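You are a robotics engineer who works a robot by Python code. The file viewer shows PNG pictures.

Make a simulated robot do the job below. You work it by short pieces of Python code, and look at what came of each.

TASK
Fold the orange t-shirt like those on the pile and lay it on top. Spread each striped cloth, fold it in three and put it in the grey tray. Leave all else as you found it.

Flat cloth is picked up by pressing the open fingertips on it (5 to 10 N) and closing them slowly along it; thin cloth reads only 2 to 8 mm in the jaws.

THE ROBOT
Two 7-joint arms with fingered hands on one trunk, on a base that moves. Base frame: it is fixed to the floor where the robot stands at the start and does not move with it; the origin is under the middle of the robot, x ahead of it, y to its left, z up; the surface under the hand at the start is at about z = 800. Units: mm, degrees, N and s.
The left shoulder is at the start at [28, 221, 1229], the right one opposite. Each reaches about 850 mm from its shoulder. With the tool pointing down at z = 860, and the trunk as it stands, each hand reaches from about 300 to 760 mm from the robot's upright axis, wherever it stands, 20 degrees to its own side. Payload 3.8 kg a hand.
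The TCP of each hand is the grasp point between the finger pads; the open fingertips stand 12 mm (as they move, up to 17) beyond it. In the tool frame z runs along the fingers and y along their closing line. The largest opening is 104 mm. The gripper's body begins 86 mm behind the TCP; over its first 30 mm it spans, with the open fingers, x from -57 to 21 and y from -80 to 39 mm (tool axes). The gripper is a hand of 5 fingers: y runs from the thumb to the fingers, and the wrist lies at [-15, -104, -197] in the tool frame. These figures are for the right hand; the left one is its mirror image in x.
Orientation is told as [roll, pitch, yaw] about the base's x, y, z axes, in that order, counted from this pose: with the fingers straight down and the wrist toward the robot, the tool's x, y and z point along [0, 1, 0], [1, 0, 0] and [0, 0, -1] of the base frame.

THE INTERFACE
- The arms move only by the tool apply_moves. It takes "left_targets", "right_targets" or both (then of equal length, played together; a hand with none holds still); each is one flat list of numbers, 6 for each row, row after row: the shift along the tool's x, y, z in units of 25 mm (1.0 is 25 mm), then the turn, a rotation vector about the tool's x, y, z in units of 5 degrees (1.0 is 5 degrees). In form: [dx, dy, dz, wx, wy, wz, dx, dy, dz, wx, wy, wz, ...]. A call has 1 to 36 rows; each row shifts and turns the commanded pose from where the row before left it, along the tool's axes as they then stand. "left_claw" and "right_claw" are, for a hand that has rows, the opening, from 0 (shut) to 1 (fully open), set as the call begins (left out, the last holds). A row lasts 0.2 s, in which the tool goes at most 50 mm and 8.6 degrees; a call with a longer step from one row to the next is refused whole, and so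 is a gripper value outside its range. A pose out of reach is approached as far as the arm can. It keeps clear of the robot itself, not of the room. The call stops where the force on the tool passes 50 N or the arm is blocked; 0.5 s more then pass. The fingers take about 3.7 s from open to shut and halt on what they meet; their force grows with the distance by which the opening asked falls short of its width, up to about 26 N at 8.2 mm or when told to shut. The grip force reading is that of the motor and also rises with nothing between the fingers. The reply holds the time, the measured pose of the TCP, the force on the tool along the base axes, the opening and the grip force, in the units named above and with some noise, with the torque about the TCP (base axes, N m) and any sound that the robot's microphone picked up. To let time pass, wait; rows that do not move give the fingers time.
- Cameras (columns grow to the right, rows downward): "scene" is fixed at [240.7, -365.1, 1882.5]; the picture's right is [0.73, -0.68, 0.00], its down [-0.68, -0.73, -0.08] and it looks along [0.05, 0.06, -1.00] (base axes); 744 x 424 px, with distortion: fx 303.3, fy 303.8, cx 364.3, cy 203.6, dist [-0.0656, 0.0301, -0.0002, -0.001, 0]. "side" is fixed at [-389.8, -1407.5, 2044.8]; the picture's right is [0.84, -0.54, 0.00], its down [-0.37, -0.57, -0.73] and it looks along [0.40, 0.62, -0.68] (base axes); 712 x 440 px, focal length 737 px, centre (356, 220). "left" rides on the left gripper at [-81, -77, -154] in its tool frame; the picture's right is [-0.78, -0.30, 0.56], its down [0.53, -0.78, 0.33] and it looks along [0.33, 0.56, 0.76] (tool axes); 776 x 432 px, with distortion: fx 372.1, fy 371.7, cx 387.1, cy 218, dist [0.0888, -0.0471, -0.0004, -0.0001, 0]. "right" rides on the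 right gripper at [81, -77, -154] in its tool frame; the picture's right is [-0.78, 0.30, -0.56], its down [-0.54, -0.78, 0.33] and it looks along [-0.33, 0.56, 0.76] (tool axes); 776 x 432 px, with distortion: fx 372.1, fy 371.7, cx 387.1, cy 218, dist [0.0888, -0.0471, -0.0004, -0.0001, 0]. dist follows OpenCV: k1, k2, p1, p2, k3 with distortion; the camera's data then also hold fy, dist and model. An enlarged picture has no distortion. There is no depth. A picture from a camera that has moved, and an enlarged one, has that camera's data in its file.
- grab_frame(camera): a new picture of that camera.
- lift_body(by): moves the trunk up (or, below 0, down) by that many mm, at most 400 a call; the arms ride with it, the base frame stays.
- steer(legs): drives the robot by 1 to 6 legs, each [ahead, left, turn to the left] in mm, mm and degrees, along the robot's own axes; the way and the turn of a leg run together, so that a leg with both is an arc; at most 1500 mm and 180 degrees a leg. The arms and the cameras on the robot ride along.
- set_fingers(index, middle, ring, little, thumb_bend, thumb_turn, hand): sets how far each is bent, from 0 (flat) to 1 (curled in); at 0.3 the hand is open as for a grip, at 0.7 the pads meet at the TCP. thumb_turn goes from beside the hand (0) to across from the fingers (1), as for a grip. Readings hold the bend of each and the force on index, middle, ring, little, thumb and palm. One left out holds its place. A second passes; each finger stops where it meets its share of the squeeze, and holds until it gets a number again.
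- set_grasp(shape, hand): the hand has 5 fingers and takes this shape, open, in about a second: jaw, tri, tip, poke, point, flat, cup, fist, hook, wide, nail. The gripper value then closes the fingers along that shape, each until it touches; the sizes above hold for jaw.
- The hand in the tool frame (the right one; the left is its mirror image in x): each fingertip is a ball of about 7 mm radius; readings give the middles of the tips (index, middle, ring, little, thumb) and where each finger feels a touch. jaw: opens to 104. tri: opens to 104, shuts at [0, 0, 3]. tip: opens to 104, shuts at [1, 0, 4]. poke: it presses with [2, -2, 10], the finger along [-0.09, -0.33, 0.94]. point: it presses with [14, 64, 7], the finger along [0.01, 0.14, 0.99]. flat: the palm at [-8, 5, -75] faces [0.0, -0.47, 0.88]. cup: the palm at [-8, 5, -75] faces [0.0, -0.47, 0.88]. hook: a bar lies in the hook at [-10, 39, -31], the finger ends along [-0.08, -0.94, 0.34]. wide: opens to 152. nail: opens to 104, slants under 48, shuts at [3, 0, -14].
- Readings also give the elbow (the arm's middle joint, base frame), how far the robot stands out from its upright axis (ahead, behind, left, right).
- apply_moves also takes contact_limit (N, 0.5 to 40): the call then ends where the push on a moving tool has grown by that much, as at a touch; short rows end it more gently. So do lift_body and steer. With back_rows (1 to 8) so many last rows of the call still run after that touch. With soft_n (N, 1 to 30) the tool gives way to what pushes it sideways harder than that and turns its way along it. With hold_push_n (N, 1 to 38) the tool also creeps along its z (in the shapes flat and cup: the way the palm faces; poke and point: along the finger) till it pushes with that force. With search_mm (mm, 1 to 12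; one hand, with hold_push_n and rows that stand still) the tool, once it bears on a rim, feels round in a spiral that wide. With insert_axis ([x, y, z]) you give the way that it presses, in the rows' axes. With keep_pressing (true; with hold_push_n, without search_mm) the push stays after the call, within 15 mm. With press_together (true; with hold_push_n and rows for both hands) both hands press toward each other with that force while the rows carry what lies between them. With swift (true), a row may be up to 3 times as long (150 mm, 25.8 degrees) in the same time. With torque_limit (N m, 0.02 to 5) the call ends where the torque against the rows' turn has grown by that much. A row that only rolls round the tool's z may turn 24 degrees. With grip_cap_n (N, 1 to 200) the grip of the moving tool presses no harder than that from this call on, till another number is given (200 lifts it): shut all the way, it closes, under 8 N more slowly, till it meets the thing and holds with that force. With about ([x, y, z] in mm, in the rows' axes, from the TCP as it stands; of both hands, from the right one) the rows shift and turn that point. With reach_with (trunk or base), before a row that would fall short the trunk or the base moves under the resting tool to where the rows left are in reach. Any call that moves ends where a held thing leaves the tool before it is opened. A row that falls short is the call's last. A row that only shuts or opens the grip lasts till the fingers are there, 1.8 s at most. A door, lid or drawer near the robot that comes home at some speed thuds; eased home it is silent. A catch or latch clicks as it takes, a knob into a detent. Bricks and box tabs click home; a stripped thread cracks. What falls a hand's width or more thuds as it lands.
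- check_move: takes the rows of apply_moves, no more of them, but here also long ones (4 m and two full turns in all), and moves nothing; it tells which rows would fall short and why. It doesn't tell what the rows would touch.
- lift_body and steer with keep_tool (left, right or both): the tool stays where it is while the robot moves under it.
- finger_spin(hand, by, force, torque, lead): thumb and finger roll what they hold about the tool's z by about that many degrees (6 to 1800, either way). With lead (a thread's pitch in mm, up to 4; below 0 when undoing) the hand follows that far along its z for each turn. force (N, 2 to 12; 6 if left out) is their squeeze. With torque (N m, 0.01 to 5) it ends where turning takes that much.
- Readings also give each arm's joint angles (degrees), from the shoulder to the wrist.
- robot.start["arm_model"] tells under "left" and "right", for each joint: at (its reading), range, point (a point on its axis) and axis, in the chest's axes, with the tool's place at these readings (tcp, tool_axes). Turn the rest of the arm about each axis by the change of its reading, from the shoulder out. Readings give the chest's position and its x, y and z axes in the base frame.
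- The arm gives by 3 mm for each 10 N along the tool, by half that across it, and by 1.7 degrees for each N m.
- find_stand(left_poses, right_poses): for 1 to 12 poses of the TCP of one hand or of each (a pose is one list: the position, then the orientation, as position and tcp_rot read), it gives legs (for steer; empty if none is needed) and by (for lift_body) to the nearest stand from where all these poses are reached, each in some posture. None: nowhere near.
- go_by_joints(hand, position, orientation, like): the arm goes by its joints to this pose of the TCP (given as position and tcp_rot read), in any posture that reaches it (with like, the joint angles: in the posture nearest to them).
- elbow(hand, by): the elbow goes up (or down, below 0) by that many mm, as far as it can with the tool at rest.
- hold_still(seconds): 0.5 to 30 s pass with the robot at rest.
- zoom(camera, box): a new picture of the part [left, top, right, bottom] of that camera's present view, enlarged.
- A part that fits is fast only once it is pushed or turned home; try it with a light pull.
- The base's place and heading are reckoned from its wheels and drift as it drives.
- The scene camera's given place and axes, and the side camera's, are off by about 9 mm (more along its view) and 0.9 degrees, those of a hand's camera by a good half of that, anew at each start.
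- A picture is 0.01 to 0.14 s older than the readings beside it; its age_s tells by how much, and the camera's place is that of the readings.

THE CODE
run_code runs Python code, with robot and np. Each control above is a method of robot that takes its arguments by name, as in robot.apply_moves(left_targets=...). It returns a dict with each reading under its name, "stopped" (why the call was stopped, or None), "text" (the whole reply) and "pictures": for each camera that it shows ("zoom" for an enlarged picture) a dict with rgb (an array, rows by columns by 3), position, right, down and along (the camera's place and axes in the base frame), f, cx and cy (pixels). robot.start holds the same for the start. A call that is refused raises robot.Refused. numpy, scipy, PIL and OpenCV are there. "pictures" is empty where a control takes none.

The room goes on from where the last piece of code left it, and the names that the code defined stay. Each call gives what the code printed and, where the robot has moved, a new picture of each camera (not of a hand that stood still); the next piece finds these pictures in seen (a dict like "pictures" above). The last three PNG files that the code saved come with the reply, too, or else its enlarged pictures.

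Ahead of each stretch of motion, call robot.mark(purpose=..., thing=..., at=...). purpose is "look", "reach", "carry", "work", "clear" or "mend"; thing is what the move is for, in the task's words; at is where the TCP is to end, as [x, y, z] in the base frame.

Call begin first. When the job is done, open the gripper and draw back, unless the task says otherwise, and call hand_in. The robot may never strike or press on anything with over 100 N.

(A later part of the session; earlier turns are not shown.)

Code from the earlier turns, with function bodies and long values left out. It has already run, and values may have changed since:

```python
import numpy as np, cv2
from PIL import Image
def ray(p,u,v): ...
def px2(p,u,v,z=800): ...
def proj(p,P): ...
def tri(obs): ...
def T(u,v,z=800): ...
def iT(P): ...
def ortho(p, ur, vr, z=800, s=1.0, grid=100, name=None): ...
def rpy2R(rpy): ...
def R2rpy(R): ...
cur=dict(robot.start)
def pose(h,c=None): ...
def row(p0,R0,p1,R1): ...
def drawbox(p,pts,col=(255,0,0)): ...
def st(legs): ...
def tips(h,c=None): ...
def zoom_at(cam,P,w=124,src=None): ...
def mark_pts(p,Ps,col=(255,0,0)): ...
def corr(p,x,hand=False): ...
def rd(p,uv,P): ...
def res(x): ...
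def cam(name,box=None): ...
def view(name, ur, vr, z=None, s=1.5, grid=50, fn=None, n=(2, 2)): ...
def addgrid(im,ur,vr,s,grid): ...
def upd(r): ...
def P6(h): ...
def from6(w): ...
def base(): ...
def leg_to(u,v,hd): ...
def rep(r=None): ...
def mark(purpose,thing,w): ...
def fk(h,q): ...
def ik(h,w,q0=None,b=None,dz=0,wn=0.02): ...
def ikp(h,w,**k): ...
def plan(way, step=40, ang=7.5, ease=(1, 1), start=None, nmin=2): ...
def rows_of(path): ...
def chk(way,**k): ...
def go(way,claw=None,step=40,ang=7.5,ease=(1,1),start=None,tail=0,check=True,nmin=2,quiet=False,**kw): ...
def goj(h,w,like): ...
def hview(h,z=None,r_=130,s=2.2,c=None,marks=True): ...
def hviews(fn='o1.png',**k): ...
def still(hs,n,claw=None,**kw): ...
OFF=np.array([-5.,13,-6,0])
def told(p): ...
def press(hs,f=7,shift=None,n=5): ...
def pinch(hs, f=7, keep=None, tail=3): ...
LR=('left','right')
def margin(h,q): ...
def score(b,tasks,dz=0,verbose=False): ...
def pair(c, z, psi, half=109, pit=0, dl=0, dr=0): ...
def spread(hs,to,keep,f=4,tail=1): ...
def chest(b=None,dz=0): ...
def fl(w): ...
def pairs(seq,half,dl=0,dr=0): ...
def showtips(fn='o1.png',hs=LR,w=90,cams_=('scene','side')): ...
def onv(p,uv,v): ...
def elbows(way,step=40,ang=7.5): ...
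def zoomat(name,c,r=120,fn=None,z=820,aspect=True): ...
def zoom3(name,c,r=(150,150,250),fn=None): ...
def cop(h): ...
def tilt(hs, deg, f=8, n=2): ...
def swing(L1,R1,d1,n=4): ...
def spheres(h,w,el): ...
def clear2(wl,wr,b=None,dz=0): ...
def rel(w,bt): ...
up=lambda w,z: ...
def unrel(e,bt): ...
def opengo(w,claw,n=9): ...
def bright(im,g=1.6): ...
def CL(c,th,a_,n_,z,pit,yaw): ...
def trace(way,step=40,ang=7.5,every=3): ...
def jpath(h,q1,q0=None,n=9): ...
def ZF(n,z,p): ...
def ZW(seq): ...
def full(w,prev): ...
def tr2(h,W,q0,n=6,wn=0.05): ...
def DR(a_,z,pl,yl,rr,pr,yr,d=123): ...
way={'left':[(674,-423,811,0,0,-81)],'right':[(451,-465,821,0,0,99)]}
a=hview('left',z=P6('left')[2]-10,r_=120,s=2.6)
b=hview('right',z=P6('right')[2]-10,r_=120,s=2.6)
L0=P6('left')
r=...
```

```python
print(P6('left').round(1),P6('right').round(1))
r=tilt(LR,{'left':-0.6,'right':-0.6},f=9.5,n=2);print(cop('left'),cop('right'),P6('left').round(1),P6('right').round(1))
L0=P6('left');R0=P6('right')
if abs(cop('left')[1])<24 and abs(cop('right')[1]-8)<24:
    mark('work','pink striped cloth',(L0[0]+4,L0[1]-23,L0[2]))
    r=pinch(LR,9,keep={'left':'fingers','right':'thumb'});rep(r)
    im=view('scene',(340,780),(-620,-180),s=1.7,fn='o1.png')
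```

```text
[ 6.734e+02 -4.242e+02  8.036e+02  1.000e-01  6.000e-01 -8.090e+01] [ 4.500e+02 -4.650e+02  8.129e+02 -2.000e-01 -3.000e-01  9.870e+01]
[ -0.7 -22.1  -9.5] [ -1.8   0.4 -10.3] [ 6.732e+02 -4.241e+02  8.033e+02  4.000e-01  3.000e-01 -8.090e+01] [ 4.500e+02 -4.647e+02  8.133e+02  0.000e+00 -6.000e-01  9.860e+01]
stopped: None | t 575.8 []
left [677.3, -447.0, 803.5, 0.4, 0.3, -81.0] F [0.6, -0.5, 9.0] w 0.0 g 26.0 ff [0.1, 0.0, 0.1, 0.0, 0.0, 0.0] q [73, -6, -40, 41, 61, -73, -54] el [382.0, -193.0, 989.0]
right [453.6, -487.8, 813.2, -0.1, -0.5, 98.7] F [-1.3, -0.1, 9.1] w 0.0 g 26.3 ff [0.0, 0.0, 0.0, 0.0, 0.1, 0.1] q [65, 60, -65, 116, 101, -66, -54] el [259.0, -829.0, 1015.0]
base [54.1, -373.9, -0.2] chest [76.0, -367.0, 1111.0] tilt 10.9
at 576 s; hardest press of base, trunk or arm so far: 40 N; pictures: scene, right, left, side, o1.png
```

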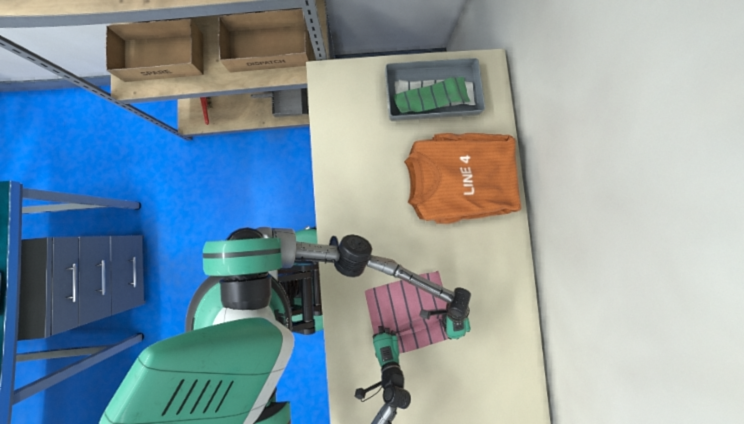

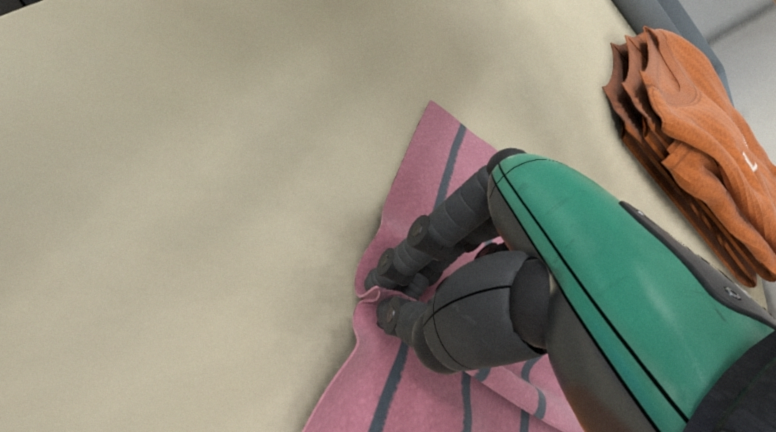

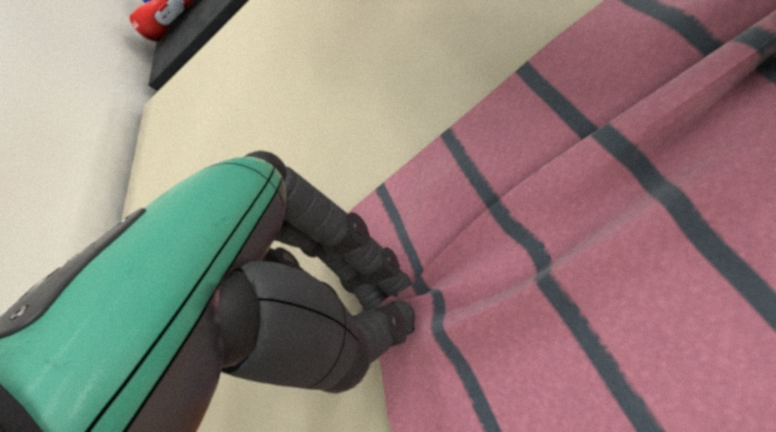

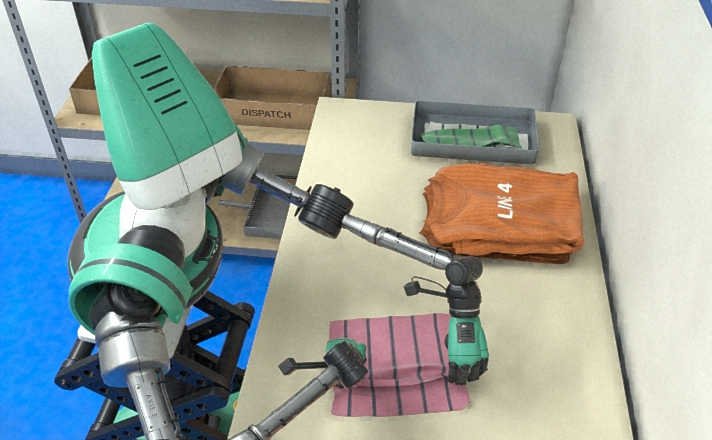

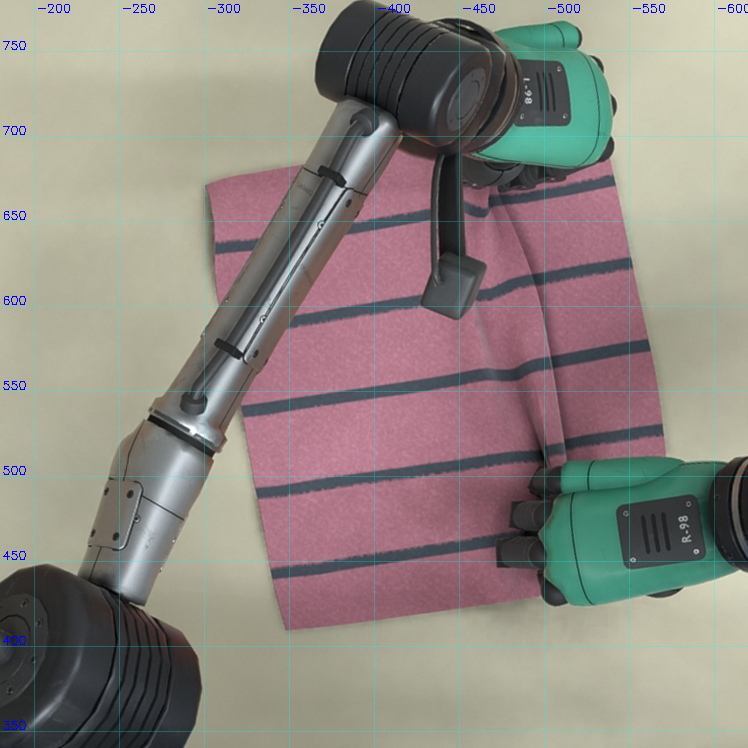

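```python
L0=P6('left');R0=P6('right');L0[2]=803.4;R0[2]=813.2
thg=10.2;nv=np.array([-np.sin(np.radians(thg)),np.cos(np.radians(thg))])
def ZF(n,z,p):
    return {'left':(L0[0]+n*nv[0],L0[1]+n*nv[1],L0[2]+z,0,-p,-80.5),'right':(R0[0]+n*nv[0],R0[1]+n*nv[1],R0[2]+z,0,p,99.5)}
ARC=[(3,20,0),(14,46,0),(37,69,3),(65,77,8),(99,72,14),(123,57,20),(140,34,24),(147,13,25)]
ok=chk(ZW(ARC))
mark('work','pink striped cloth',ZF(147,13,25)['left'])
r=go(ZW(ARC[:2]),step=22,ease=(1,0),check=False)
p=zoom3('side',(560,-450,830),(170,130,50),'o2.png')
```

```text
rows 8 ['every row is in reach']
stopped: None | t 577.3 []
left [675.6, -432.7, 843.7, -0.1, 0.4, -80.4] F [0.1, -0.2, -0.1] w 0.0 g 25.7 ff [0.1, 0.0, 0.2, 0.0, 0.0, 0.1] q [76, 1, -46, 49, 69, -76, -47] el [391.0, -165.0, 999.0]
right [451.9, -474.9, 855.0, 0.2, 0.0, 99.5] F [-0.4, -0.2, -0.5] w 0.0 g 26.3 ff [0.0, 0.1, 0.0, 0.0, 0.0, 0.1] q [69, 59, -63, 118, 102, -71, -48] el [272.0, -824.0, 1023.0]
base [54.1, -373.8, -0.2] chest [78.0, -368.0, 1111.0] tilt 11.0
at 577 s; hardest press of base, trunk or arm so far: 40 N; pictures: scene, right, left, side, o2.png
```

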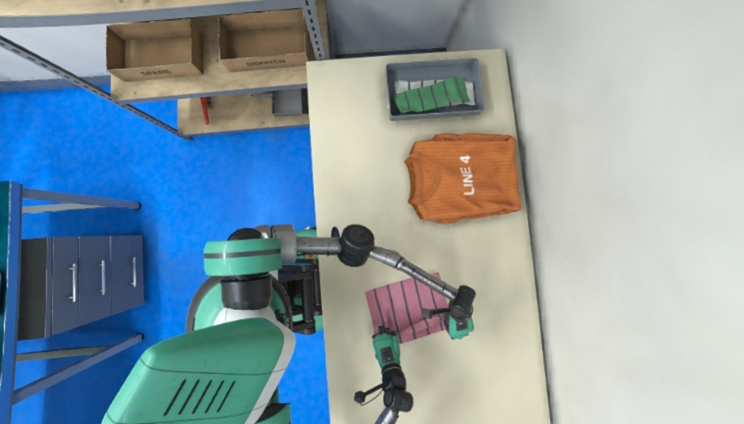

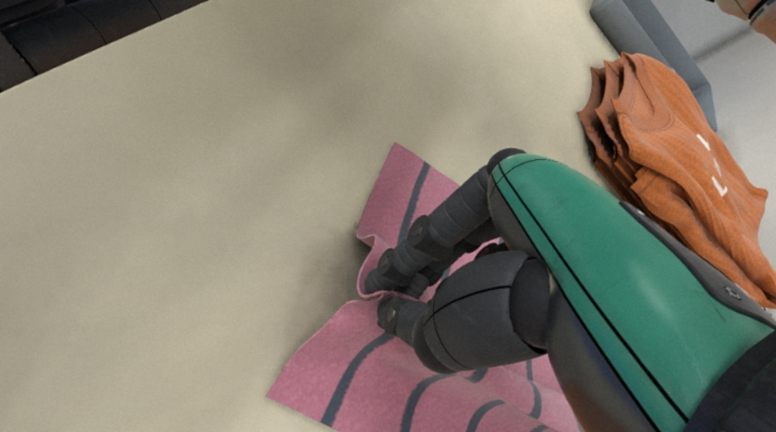

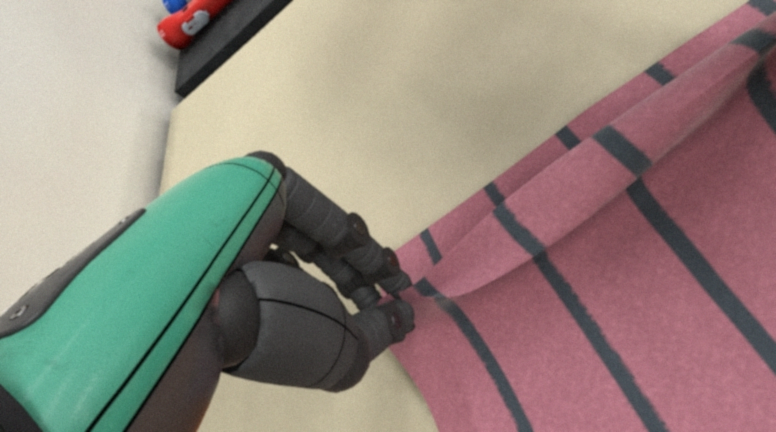

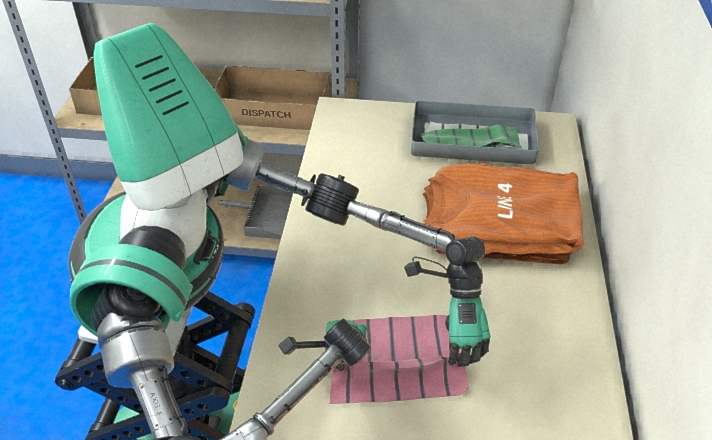

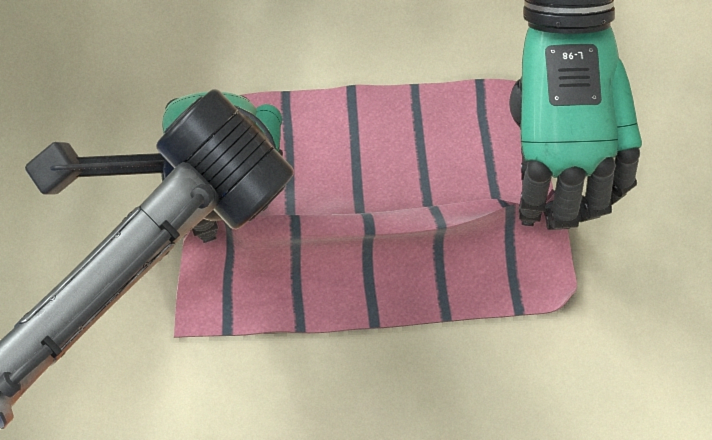

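```python
w=ZW(ARC[2:])
w['right']=[ZF(n,z,p)['right'] for n,z,p in [(37,68,3),(64,75,8),(97,70,14),(120,56,20),(137,33,24),(144,13,25)]]
r=go(w,step=22,ease=(0,1),tail=1)
im=view('scene',(340,780),(-560,-180),s=1.7,fn='o1.png')
p=zoom3('side',(560,-370,820),(170,110,40),'o2.png')
```

```text
rows 10 ['every row is in reach']
stopped: None | t 580.0 []
left [650.5, -301.1, 817.3, -0.4, -24.7, -80.2] F [0.2, 0.3, 2.2] w 0.0 g 26.2 ff [0.1, 0.1, 0.0, 0.0, 0.0, 0.0] q [52, 22, -27, 70, 90, -74, -67] el [317.0, -50.0, 913.0]
right [427.5, -346.0, 825.9, 0.2, 25.2, 99.4] F [-0.6, -0.6, -0.5] w 0.0 g 25.9 ff [0.1, 0.0, 0.0, 0.0, 0.1, 0.0] q [83, 23, -82, 110, 78, -85, -15] el [384.0, -677.0, 1021.0]
base [54.1, -373.8, -0.2] chest [77.0, -367.0, 1111.0] tilt 11.0
at 580 s; hardest press of base, trunk or arm so far: 40 N; pictures: scene, right, left, side, o1.png, o2.png
```

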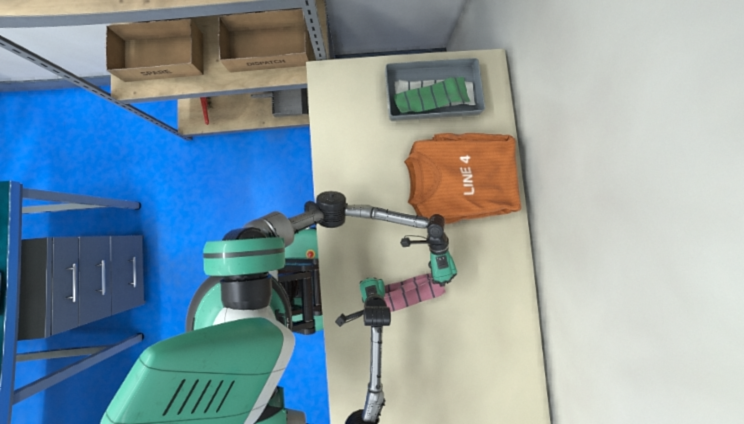

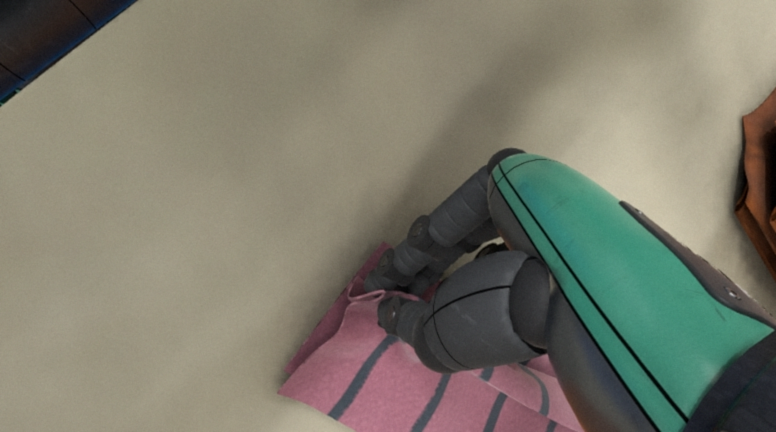

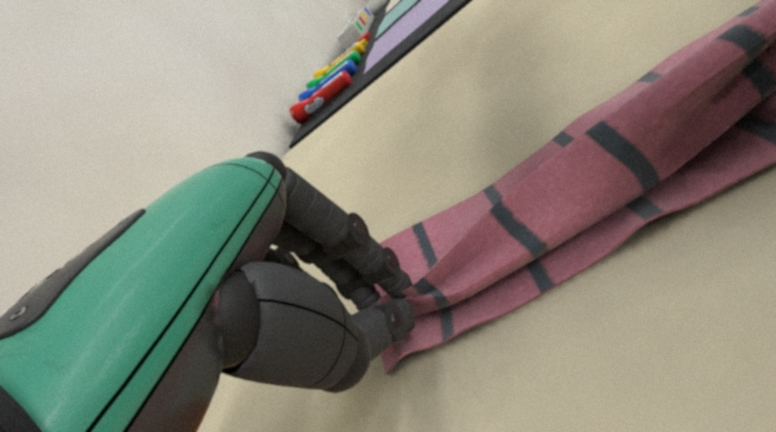

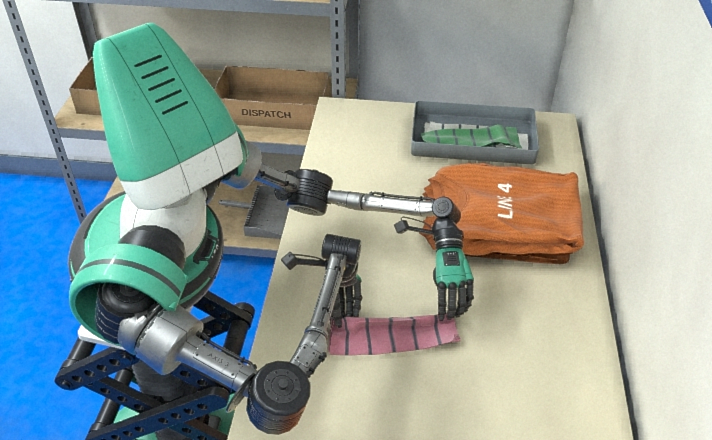

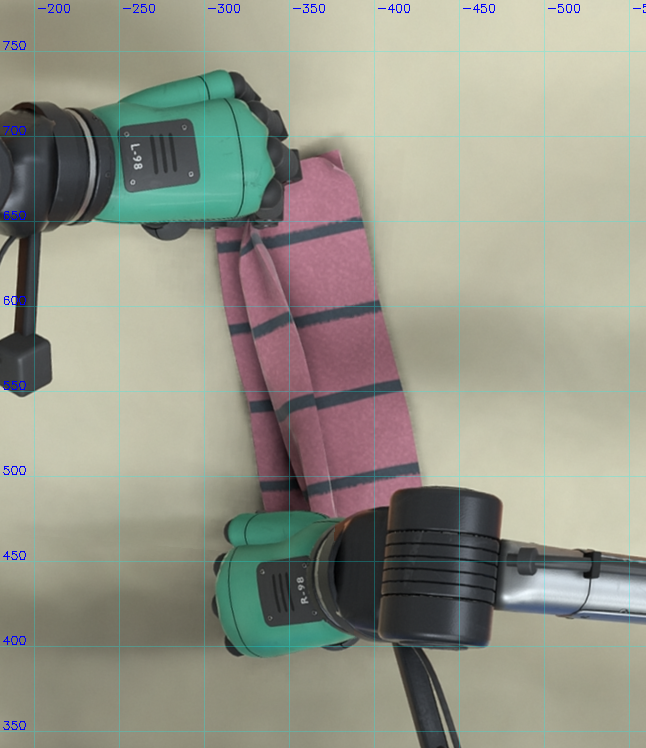

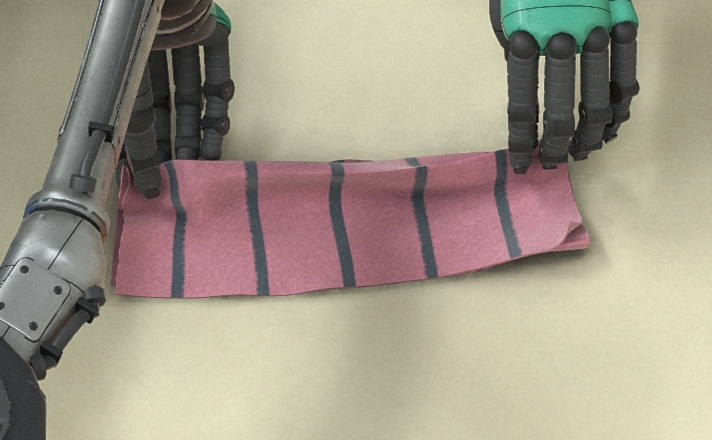

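```python
av=np.array([np.cos(np.radians(thg)),np.sin(np.radians(thg))])
def ZS(n,z,p,s):
    w=ZF(n,z,p);l=np.array(w['left']);r_=np.array(w['right']);l[:2]+=s*av;r_[:2]-=s*av;return l,r_
l,_=ZS(154,15,29,3);_,r_=ZS(153,14,31,3)
r=go({'left':[tuple(l)],'right':[tuple(r_)]},step=6,ang=3,tail=1)
im=view('scene',(340,780),(-560,-180),s=1.7,fn='o1.png')
p=zoom3('side',(560,-370,820),(170,110,40),'o2.png')
```

```text
rows 4 ['every row is in reach']
stopped: None | t 581.1 []
left [653.6, -295.6, 817.5, -0.0, -28.9, -80.9] F [-1.1, 0.5, 0.3] w 0.0 g 26.1 ff [0.0, 0.0, 0.0, 0.1, 0.0, 0.1] q [51, 21, -24, 68, 93, -75, -72] el [316.0, -52.0, 909.0]
right [424.3, -337.7, 827.7, -0.2, 30.8, 99.3] F [0.9, -1.6, -0.7] w 0.0 g 25.9 ff [0.0, 0.2, 0.1, 0.0, 0.1, 0.0] q [85, 18, -84, 107, 77, -89, -12] el [393.0, -650.0, 1027.0]
base [54.1, -373.9, -0.2] chest [78.0, -368.0, 1111.0] tilt 11.0
at 581 s; hardest press of base, trunk or arm so far: 40 N; pictures: scene, right, left, side, o1.png, o2.png
```

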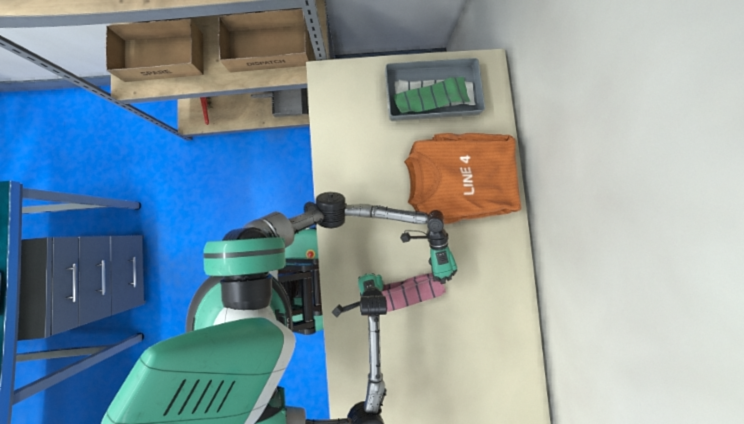

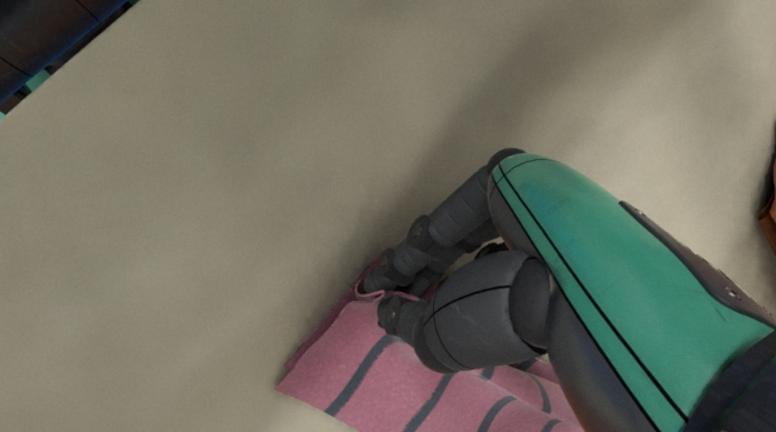

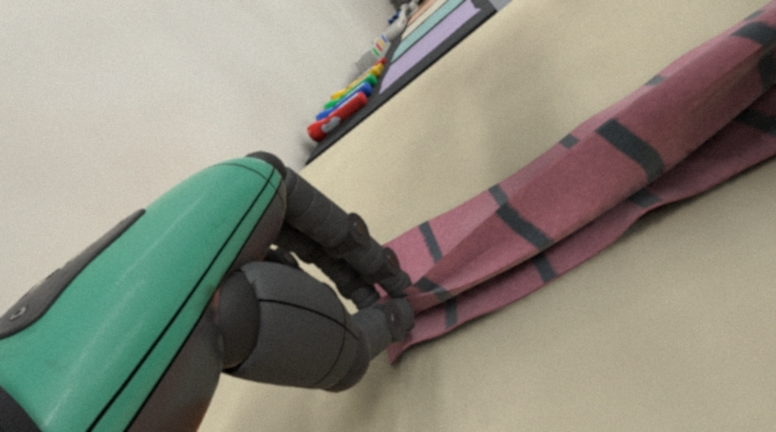

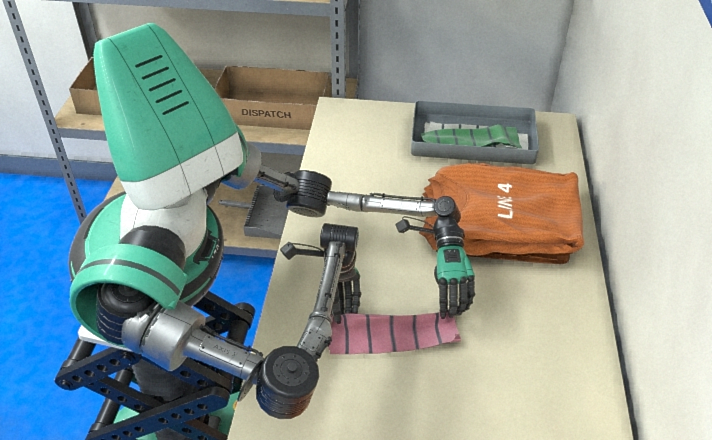

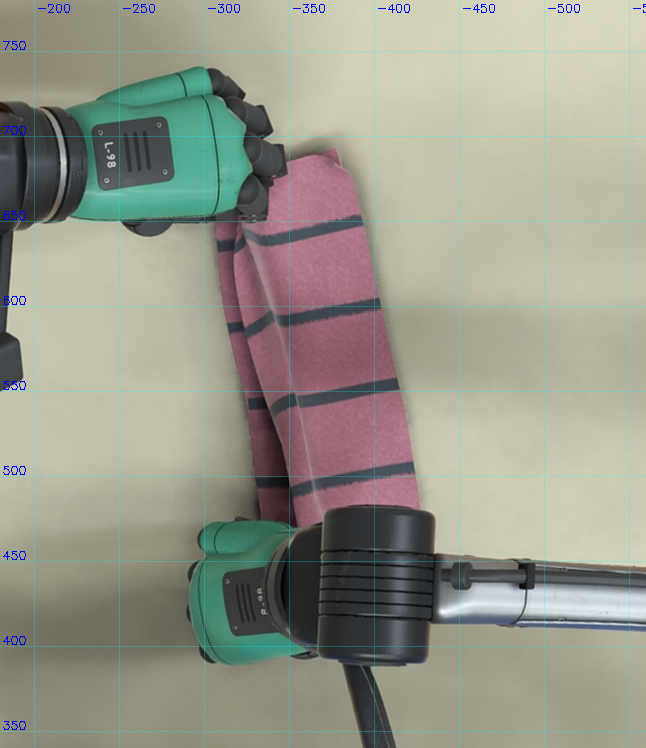

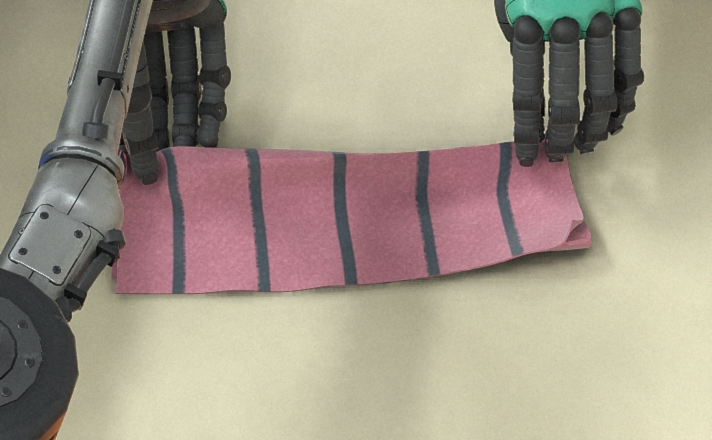

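```python
mark('clear','pink striped cloth',(640,-305,868))
r=still(LR,4,claw={'left':0.25,'right':0.25})
if r['stopped']: print(r['stopped']);r=still(LR,3)
way={'left':[(649,-274,817,0,-18,-80),(647,-276,848,0,-6,-65),(640,-306,868,0,0,-24)],'right':[(420,-315,826,0,18,99),(423,-322,855,0,6,99),(436,-358,868,0,0,98)]}
r=go(way,step=22,ang=7.5,ease=(1,0))
view('scene',(360,760),(-500,-180),z=808,s=2,fn='o2.png');WZ=zoom3('side',(560,-360,820),(160,90,30),'o3.png')
a=hview('left',z=800,r_=100,s=3,c=(645,-320));b=hview('right',z=810,r_=100,s=3,c=(445,-365));Image.fromarray(np.hstack([a,b])).save('o1.png')
```

```text
rows 11 ['every row is in reach']
stopped: None | t 585.6 []
left [640.1, -305.9, 868.5, -0.0, -0.3, -23.7] F [0.3, 0.0, 0.1] w 26.4 g 0.1 ff [0.0, 0.0, 0.0, 0.1, 0.0, 0.0] q [57, 24, -41, 100, 36, -83, 21] el [331.0, -45.0, 930.0]
right [435.9, -357.7, 868.3, -0.1, 0.2, 98.2] F [-0.6, -0.2, -0.9] w 25.7 g 0.1 ff [0.0, 0.0, 0.1, 0.0, 0.1, 0.0] q [74, 40, -68, 118, 90, -69, -28] el [337.0, -755.0, 1004.0]
base [54.1, -373.8, -0.2] chest [78.0, -367.0, 1110.0] tilt 11.1
at 586 s; hardest press of base, trunk or arm so far: 40 N; pictures: scene, right, left, side, o2.png, o3.png, o1.png
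```

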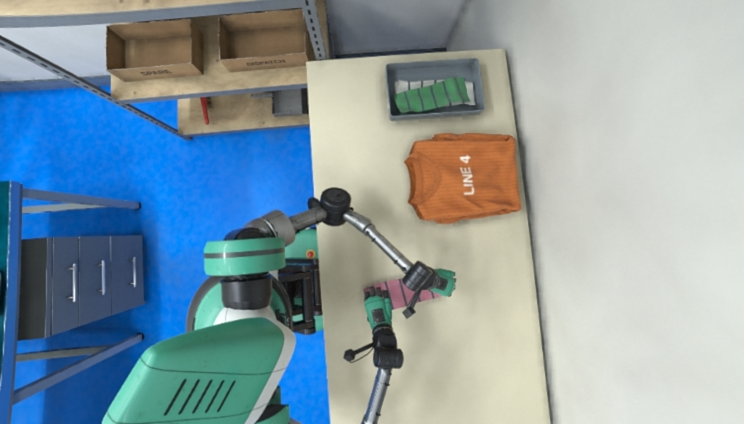

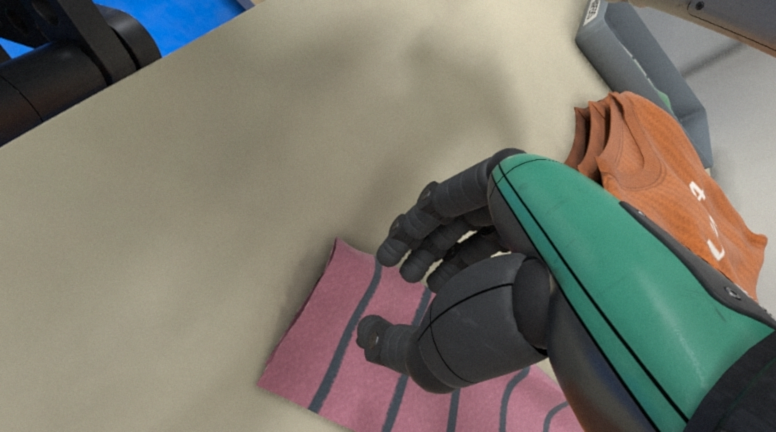

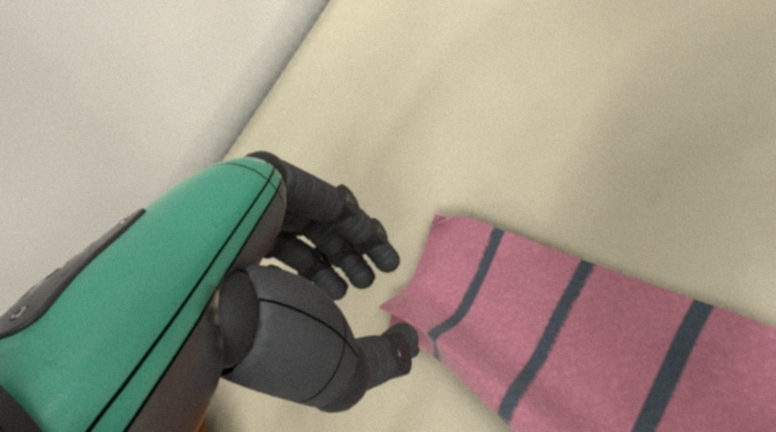

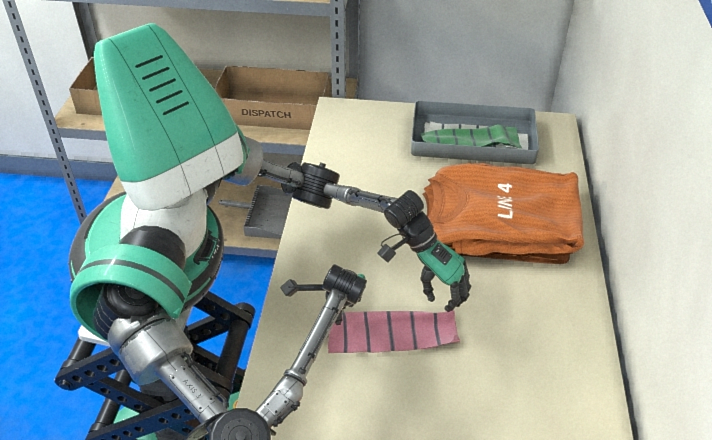

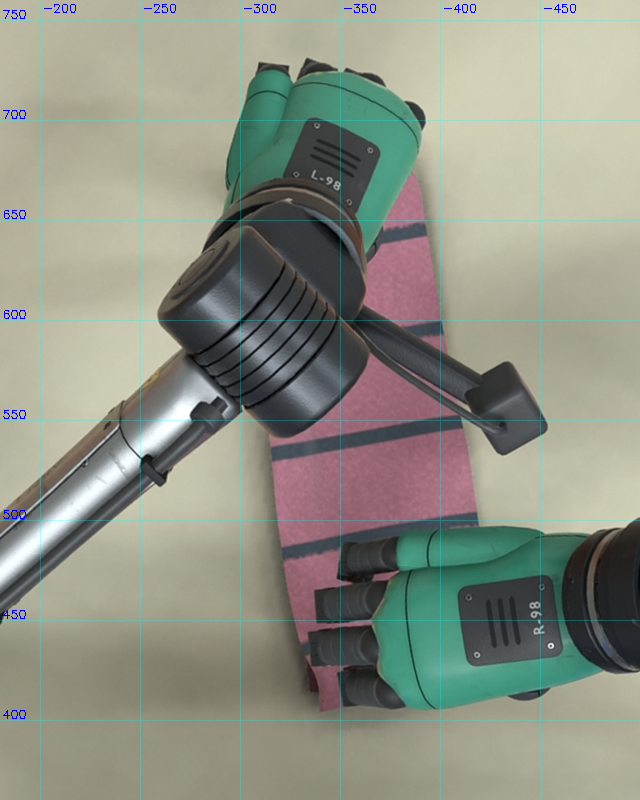

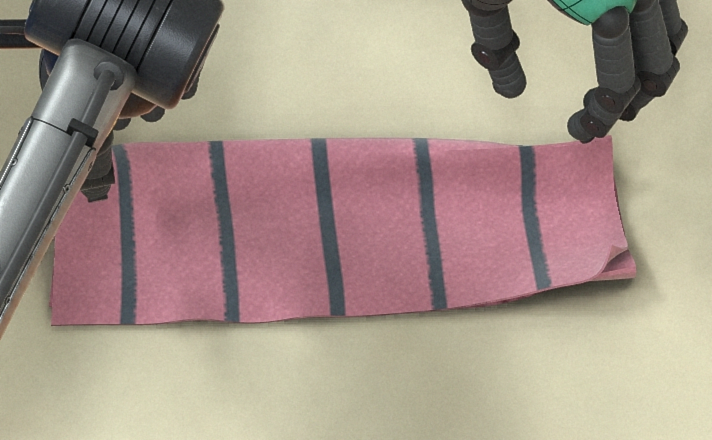

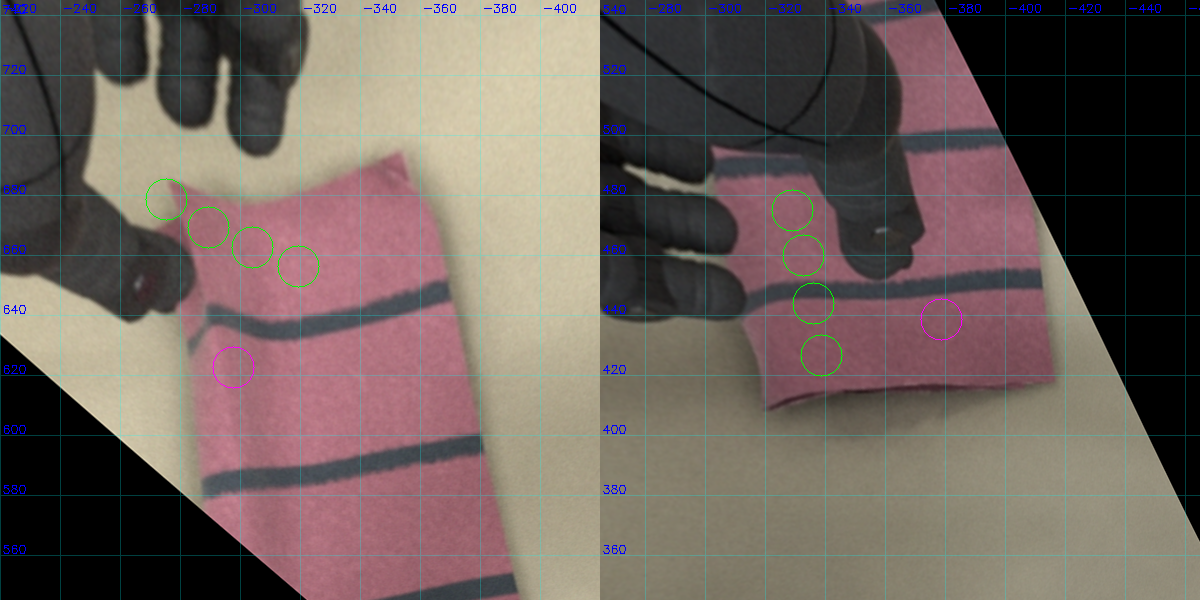

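```python
way={'left':[(636,-321,846,0,-0.6,2),(634,-326,826,0,-1.0,10),(634,-326,814,0,-1.0,10.5)],'right':[(440,-361,848,0,0,97),(441,-362,832,0,-0.3,97),(441,-362,823,0,-0.5,97)]}
trace(way,every=4)
mark('reach','pink striped cloth',(634,-326,808))
r=go(way,claw={'left':0.56,'right':0.39},step=16,ease=(0,1),quiet=True)
if r is not None and not r['stopped']:
    r=press(LR,9);rep(r);print(cop('left'),cop('right'))
    a=hview('left',z=800,r_=100,s=3);b=hview('right',z=808,r_=100,s=3);Image.fromarray(np.hstack([a,b])).save('o1.png')
    WZ=zoom3('side',(560,-360,820),(160,90,30),'o3.png')
else: rep(r)
```

```text
left [640, -307, 868, 0, 0, -21] [58, 24, -41, 100, 35, -84, 24] [332, -46, 930] 0
left [635, -323, 841, 0, -1, 5] [57, 18, -49, 99, 17, -93, 53] [336, -76, 921] 0
left [634, -326, 814, 0, -1, 10] [56, 18, -52, 97, 13, -93, 60] [333, -81, 915] 0
right [436, -358, 868, 0, 0, 98] [74, 40, -68, 117, 90, -69, -28] [337, -755, 1004] 0
right [440, -361, 844, 0, 0, 97] [72, 41, -70, 116, 88, -67, -29] [331, -759, 997] 0
right [441, -362, 823, 0, 0, 97] [70, 41, -71, 115, 87, -64, -31] [326, -761, 990] 0
rows 7 ['every row is in reach']
stopped: None | t 588.9 []
left [634.0, -326.2, 808.4, 0.2, -1.2, 10.3] F [0.7, 0.1, 9.2] w 57.8 g 0.1 ff [0.0, 0.1, 0.0, 0.0, 0.0, 0.1] q [53, 15, -48, 96, 8, -92, 56] el [323.0, -93.0, 901.0]
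right [440.7, -360.9, 815.1, 0.0, -1.0, 97.1] F [-1.2, -1.5, 10.6] w 38.9 g 0.0 ff [0.0, 0.0, 0.0, 0.0, 0.0, 0.0] q [68, 41, -70, 115, 86, -64, -32] el [323.0, -759.0, 982.0]
base [54.1, -373.9, -0.2] chest [76.0, -368.0, 1110.0] tilt 10.9
[-0.8 -8.2 -9.2] [ -7.   18.  -10.6]
at 589 s; hardest press of base, trunk or arm so far: 40 N; pictures: scene, right, left, side, o1.png, o3.png
```

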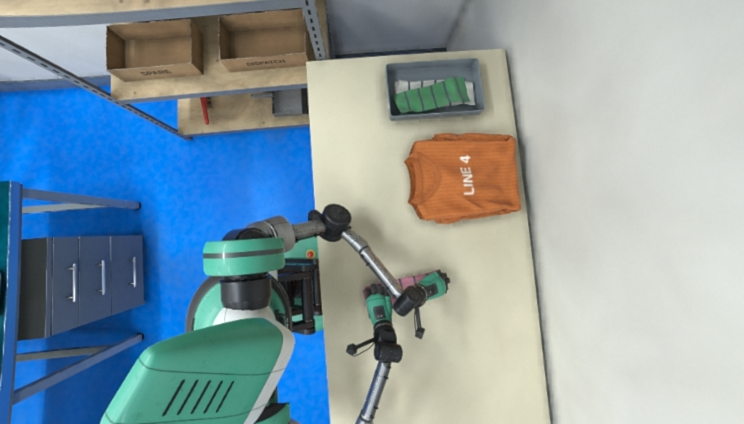

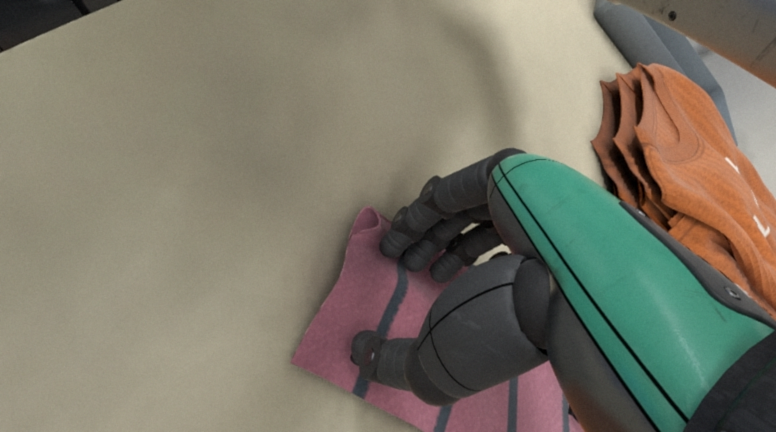

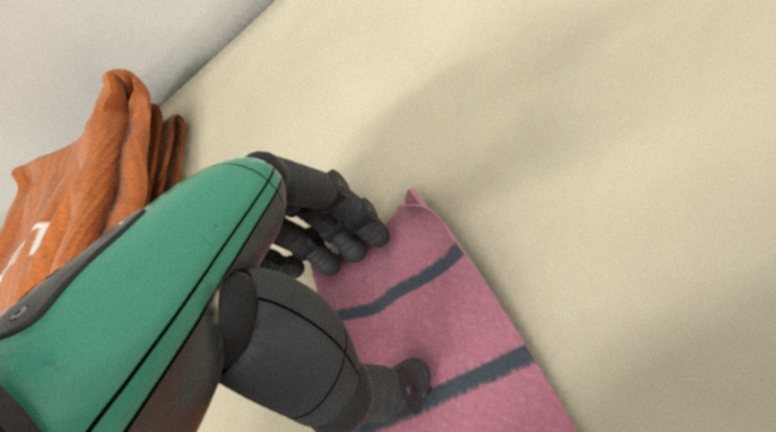

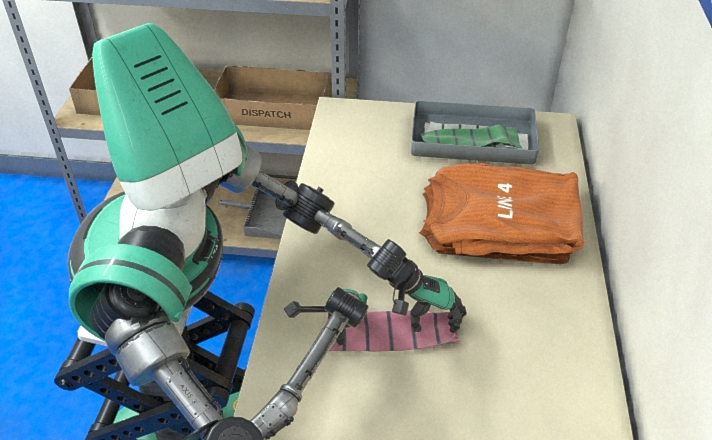

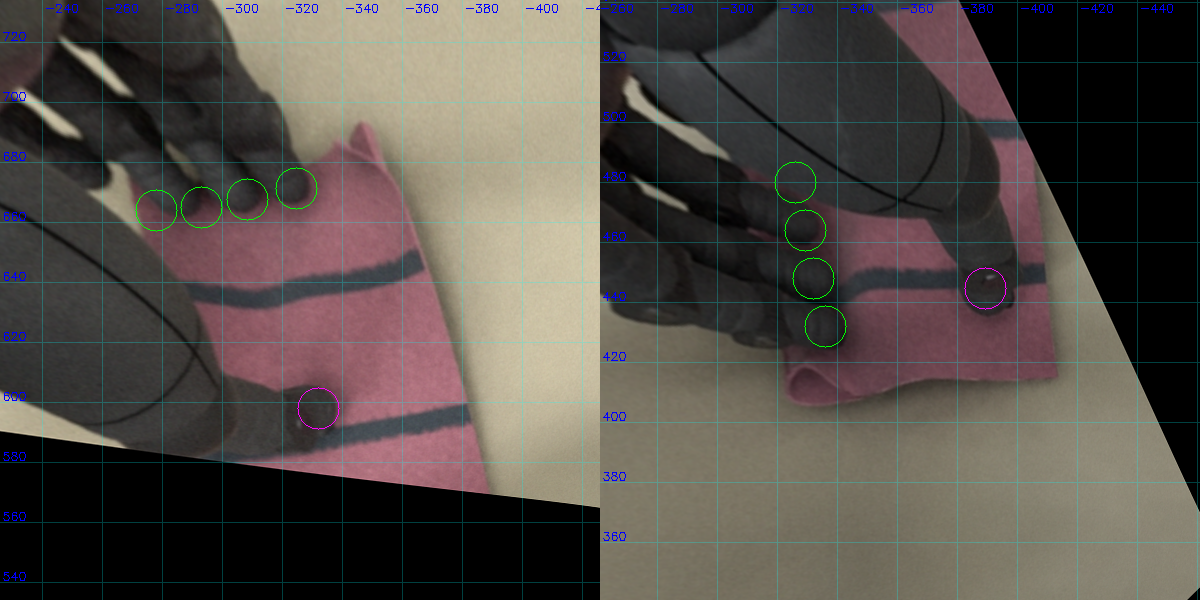

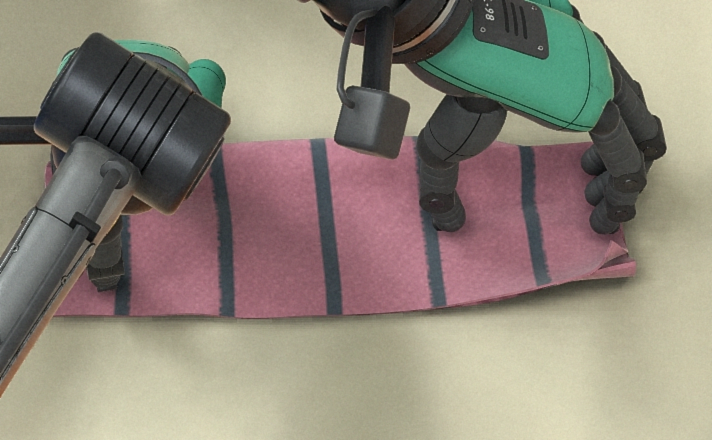

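```python
mark('carry','pink striped cloth',(614,-328,864))
n=6;r=upd(robot.apply_moves(left_targets=[0,-16/n/25,0,0,0,0]*n,left_claw=0.25,right_targets=[0.]*6*n,right_claw=0.08,hold_push_n=10));print(r['stopped'],P6('left').round(1),cur['left_grip_width'],cop('left'),cur['right_grip_width'])
a=zoom3('side',(555,-360,820),(160,90,30))['rgb']
n=3;r=upd(robot.apply_moves(left_targets=[0,-7/n/25,0,0,0,0]*n+[0.]*12,left_claw=0.,right_targets=[0.]*6*(n+2),right_claw=0.,hold_push_n=9));rep(r)
b=zoom3('side',(555,-360,820),(160,90,30))['rgb'];Image.fromarray(np.vstack([a,b])).save('o2.png')
L,R_=P6('left'),P6('right')
r=go({'left':[(L[0]+4,L[1]+3,L[2]+55,0,0,6)],'right':[(R_[0],R_[1],R_[2]+52,0,0,97)]},step=20)
WZ=zoom3('side',(545,-360,840),(150,90,30),'o3.png');Image.fromarray(cam('right',[280,190,500,400])['rgb']).save('o1.png')
```

```text
None [ 6.190e+02 -3.288e+02  8.081e+02  1.000e-01 -1.600e+00  1.030e+01] 17.8 [  1.3   4.3 -10.3] 5.9
stopped: None | t 592.3 []
left [611.7, -328.7, 809.6, 0.0, -1.5, 10.4] F [1.5, 1.8, 11.7] w 3.3 g 26.2 ff [0.0, 0.0, 0.1, 0.0, 0.0, 0.1] q [50, 16, -49, 101, 7, -95, 58] el [314.0, -88.0, 893.0]
right [441.4, -359.7, 815.8, -0.1, -1.1, 97.1] F [1.9, -0.8, 9.3] w 1.7 g 26.0 ff [0.1, 0.0, 0.0, 0.0, 0.0, 0.0] q [68, 41, -70, 114, 86, -64, -33] el [323.0, -759.0, 982.0]
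base [54.1, -373.8, -0.2] chest [76.0, -367.0, 1110.0] tilt 10.9
rows 5 ['every row is in reach']
stopped: None | t 593.8 []
left [616.0, -327.5, 858.9, 0.3, 0.5, 5.7] F [-1.2, 0.1, -0.3] w 0.0 g 26.4 ff [0.0, 0.0, 0.0, 0.0, 0.0, 0.0] q [55, 15, -45, 102, 14, -100, 51] el [331.0, -90.0, 911.0]
right [440.7, -361.4, 862.8, 0.2, 0.2, 96.8] F [0.7, -1.3, -0.9] w 0.7 g 25.8 ff [0.1, 0.1, 0.0, 0.0, 0.0, 0.1] q [73, 40, -67, 117, 89, -70, -28] el [334.0, -756.0, 999.0]
base [54.1, -373.8, -0.2] chest [78.0, -368.0, 1110.0] tilt 11.1
at 594 s; hardest press of base, trunk or arm so far: 40 N; pictures: scene, right, left, side, o2.png, o3.png, o1.png
```

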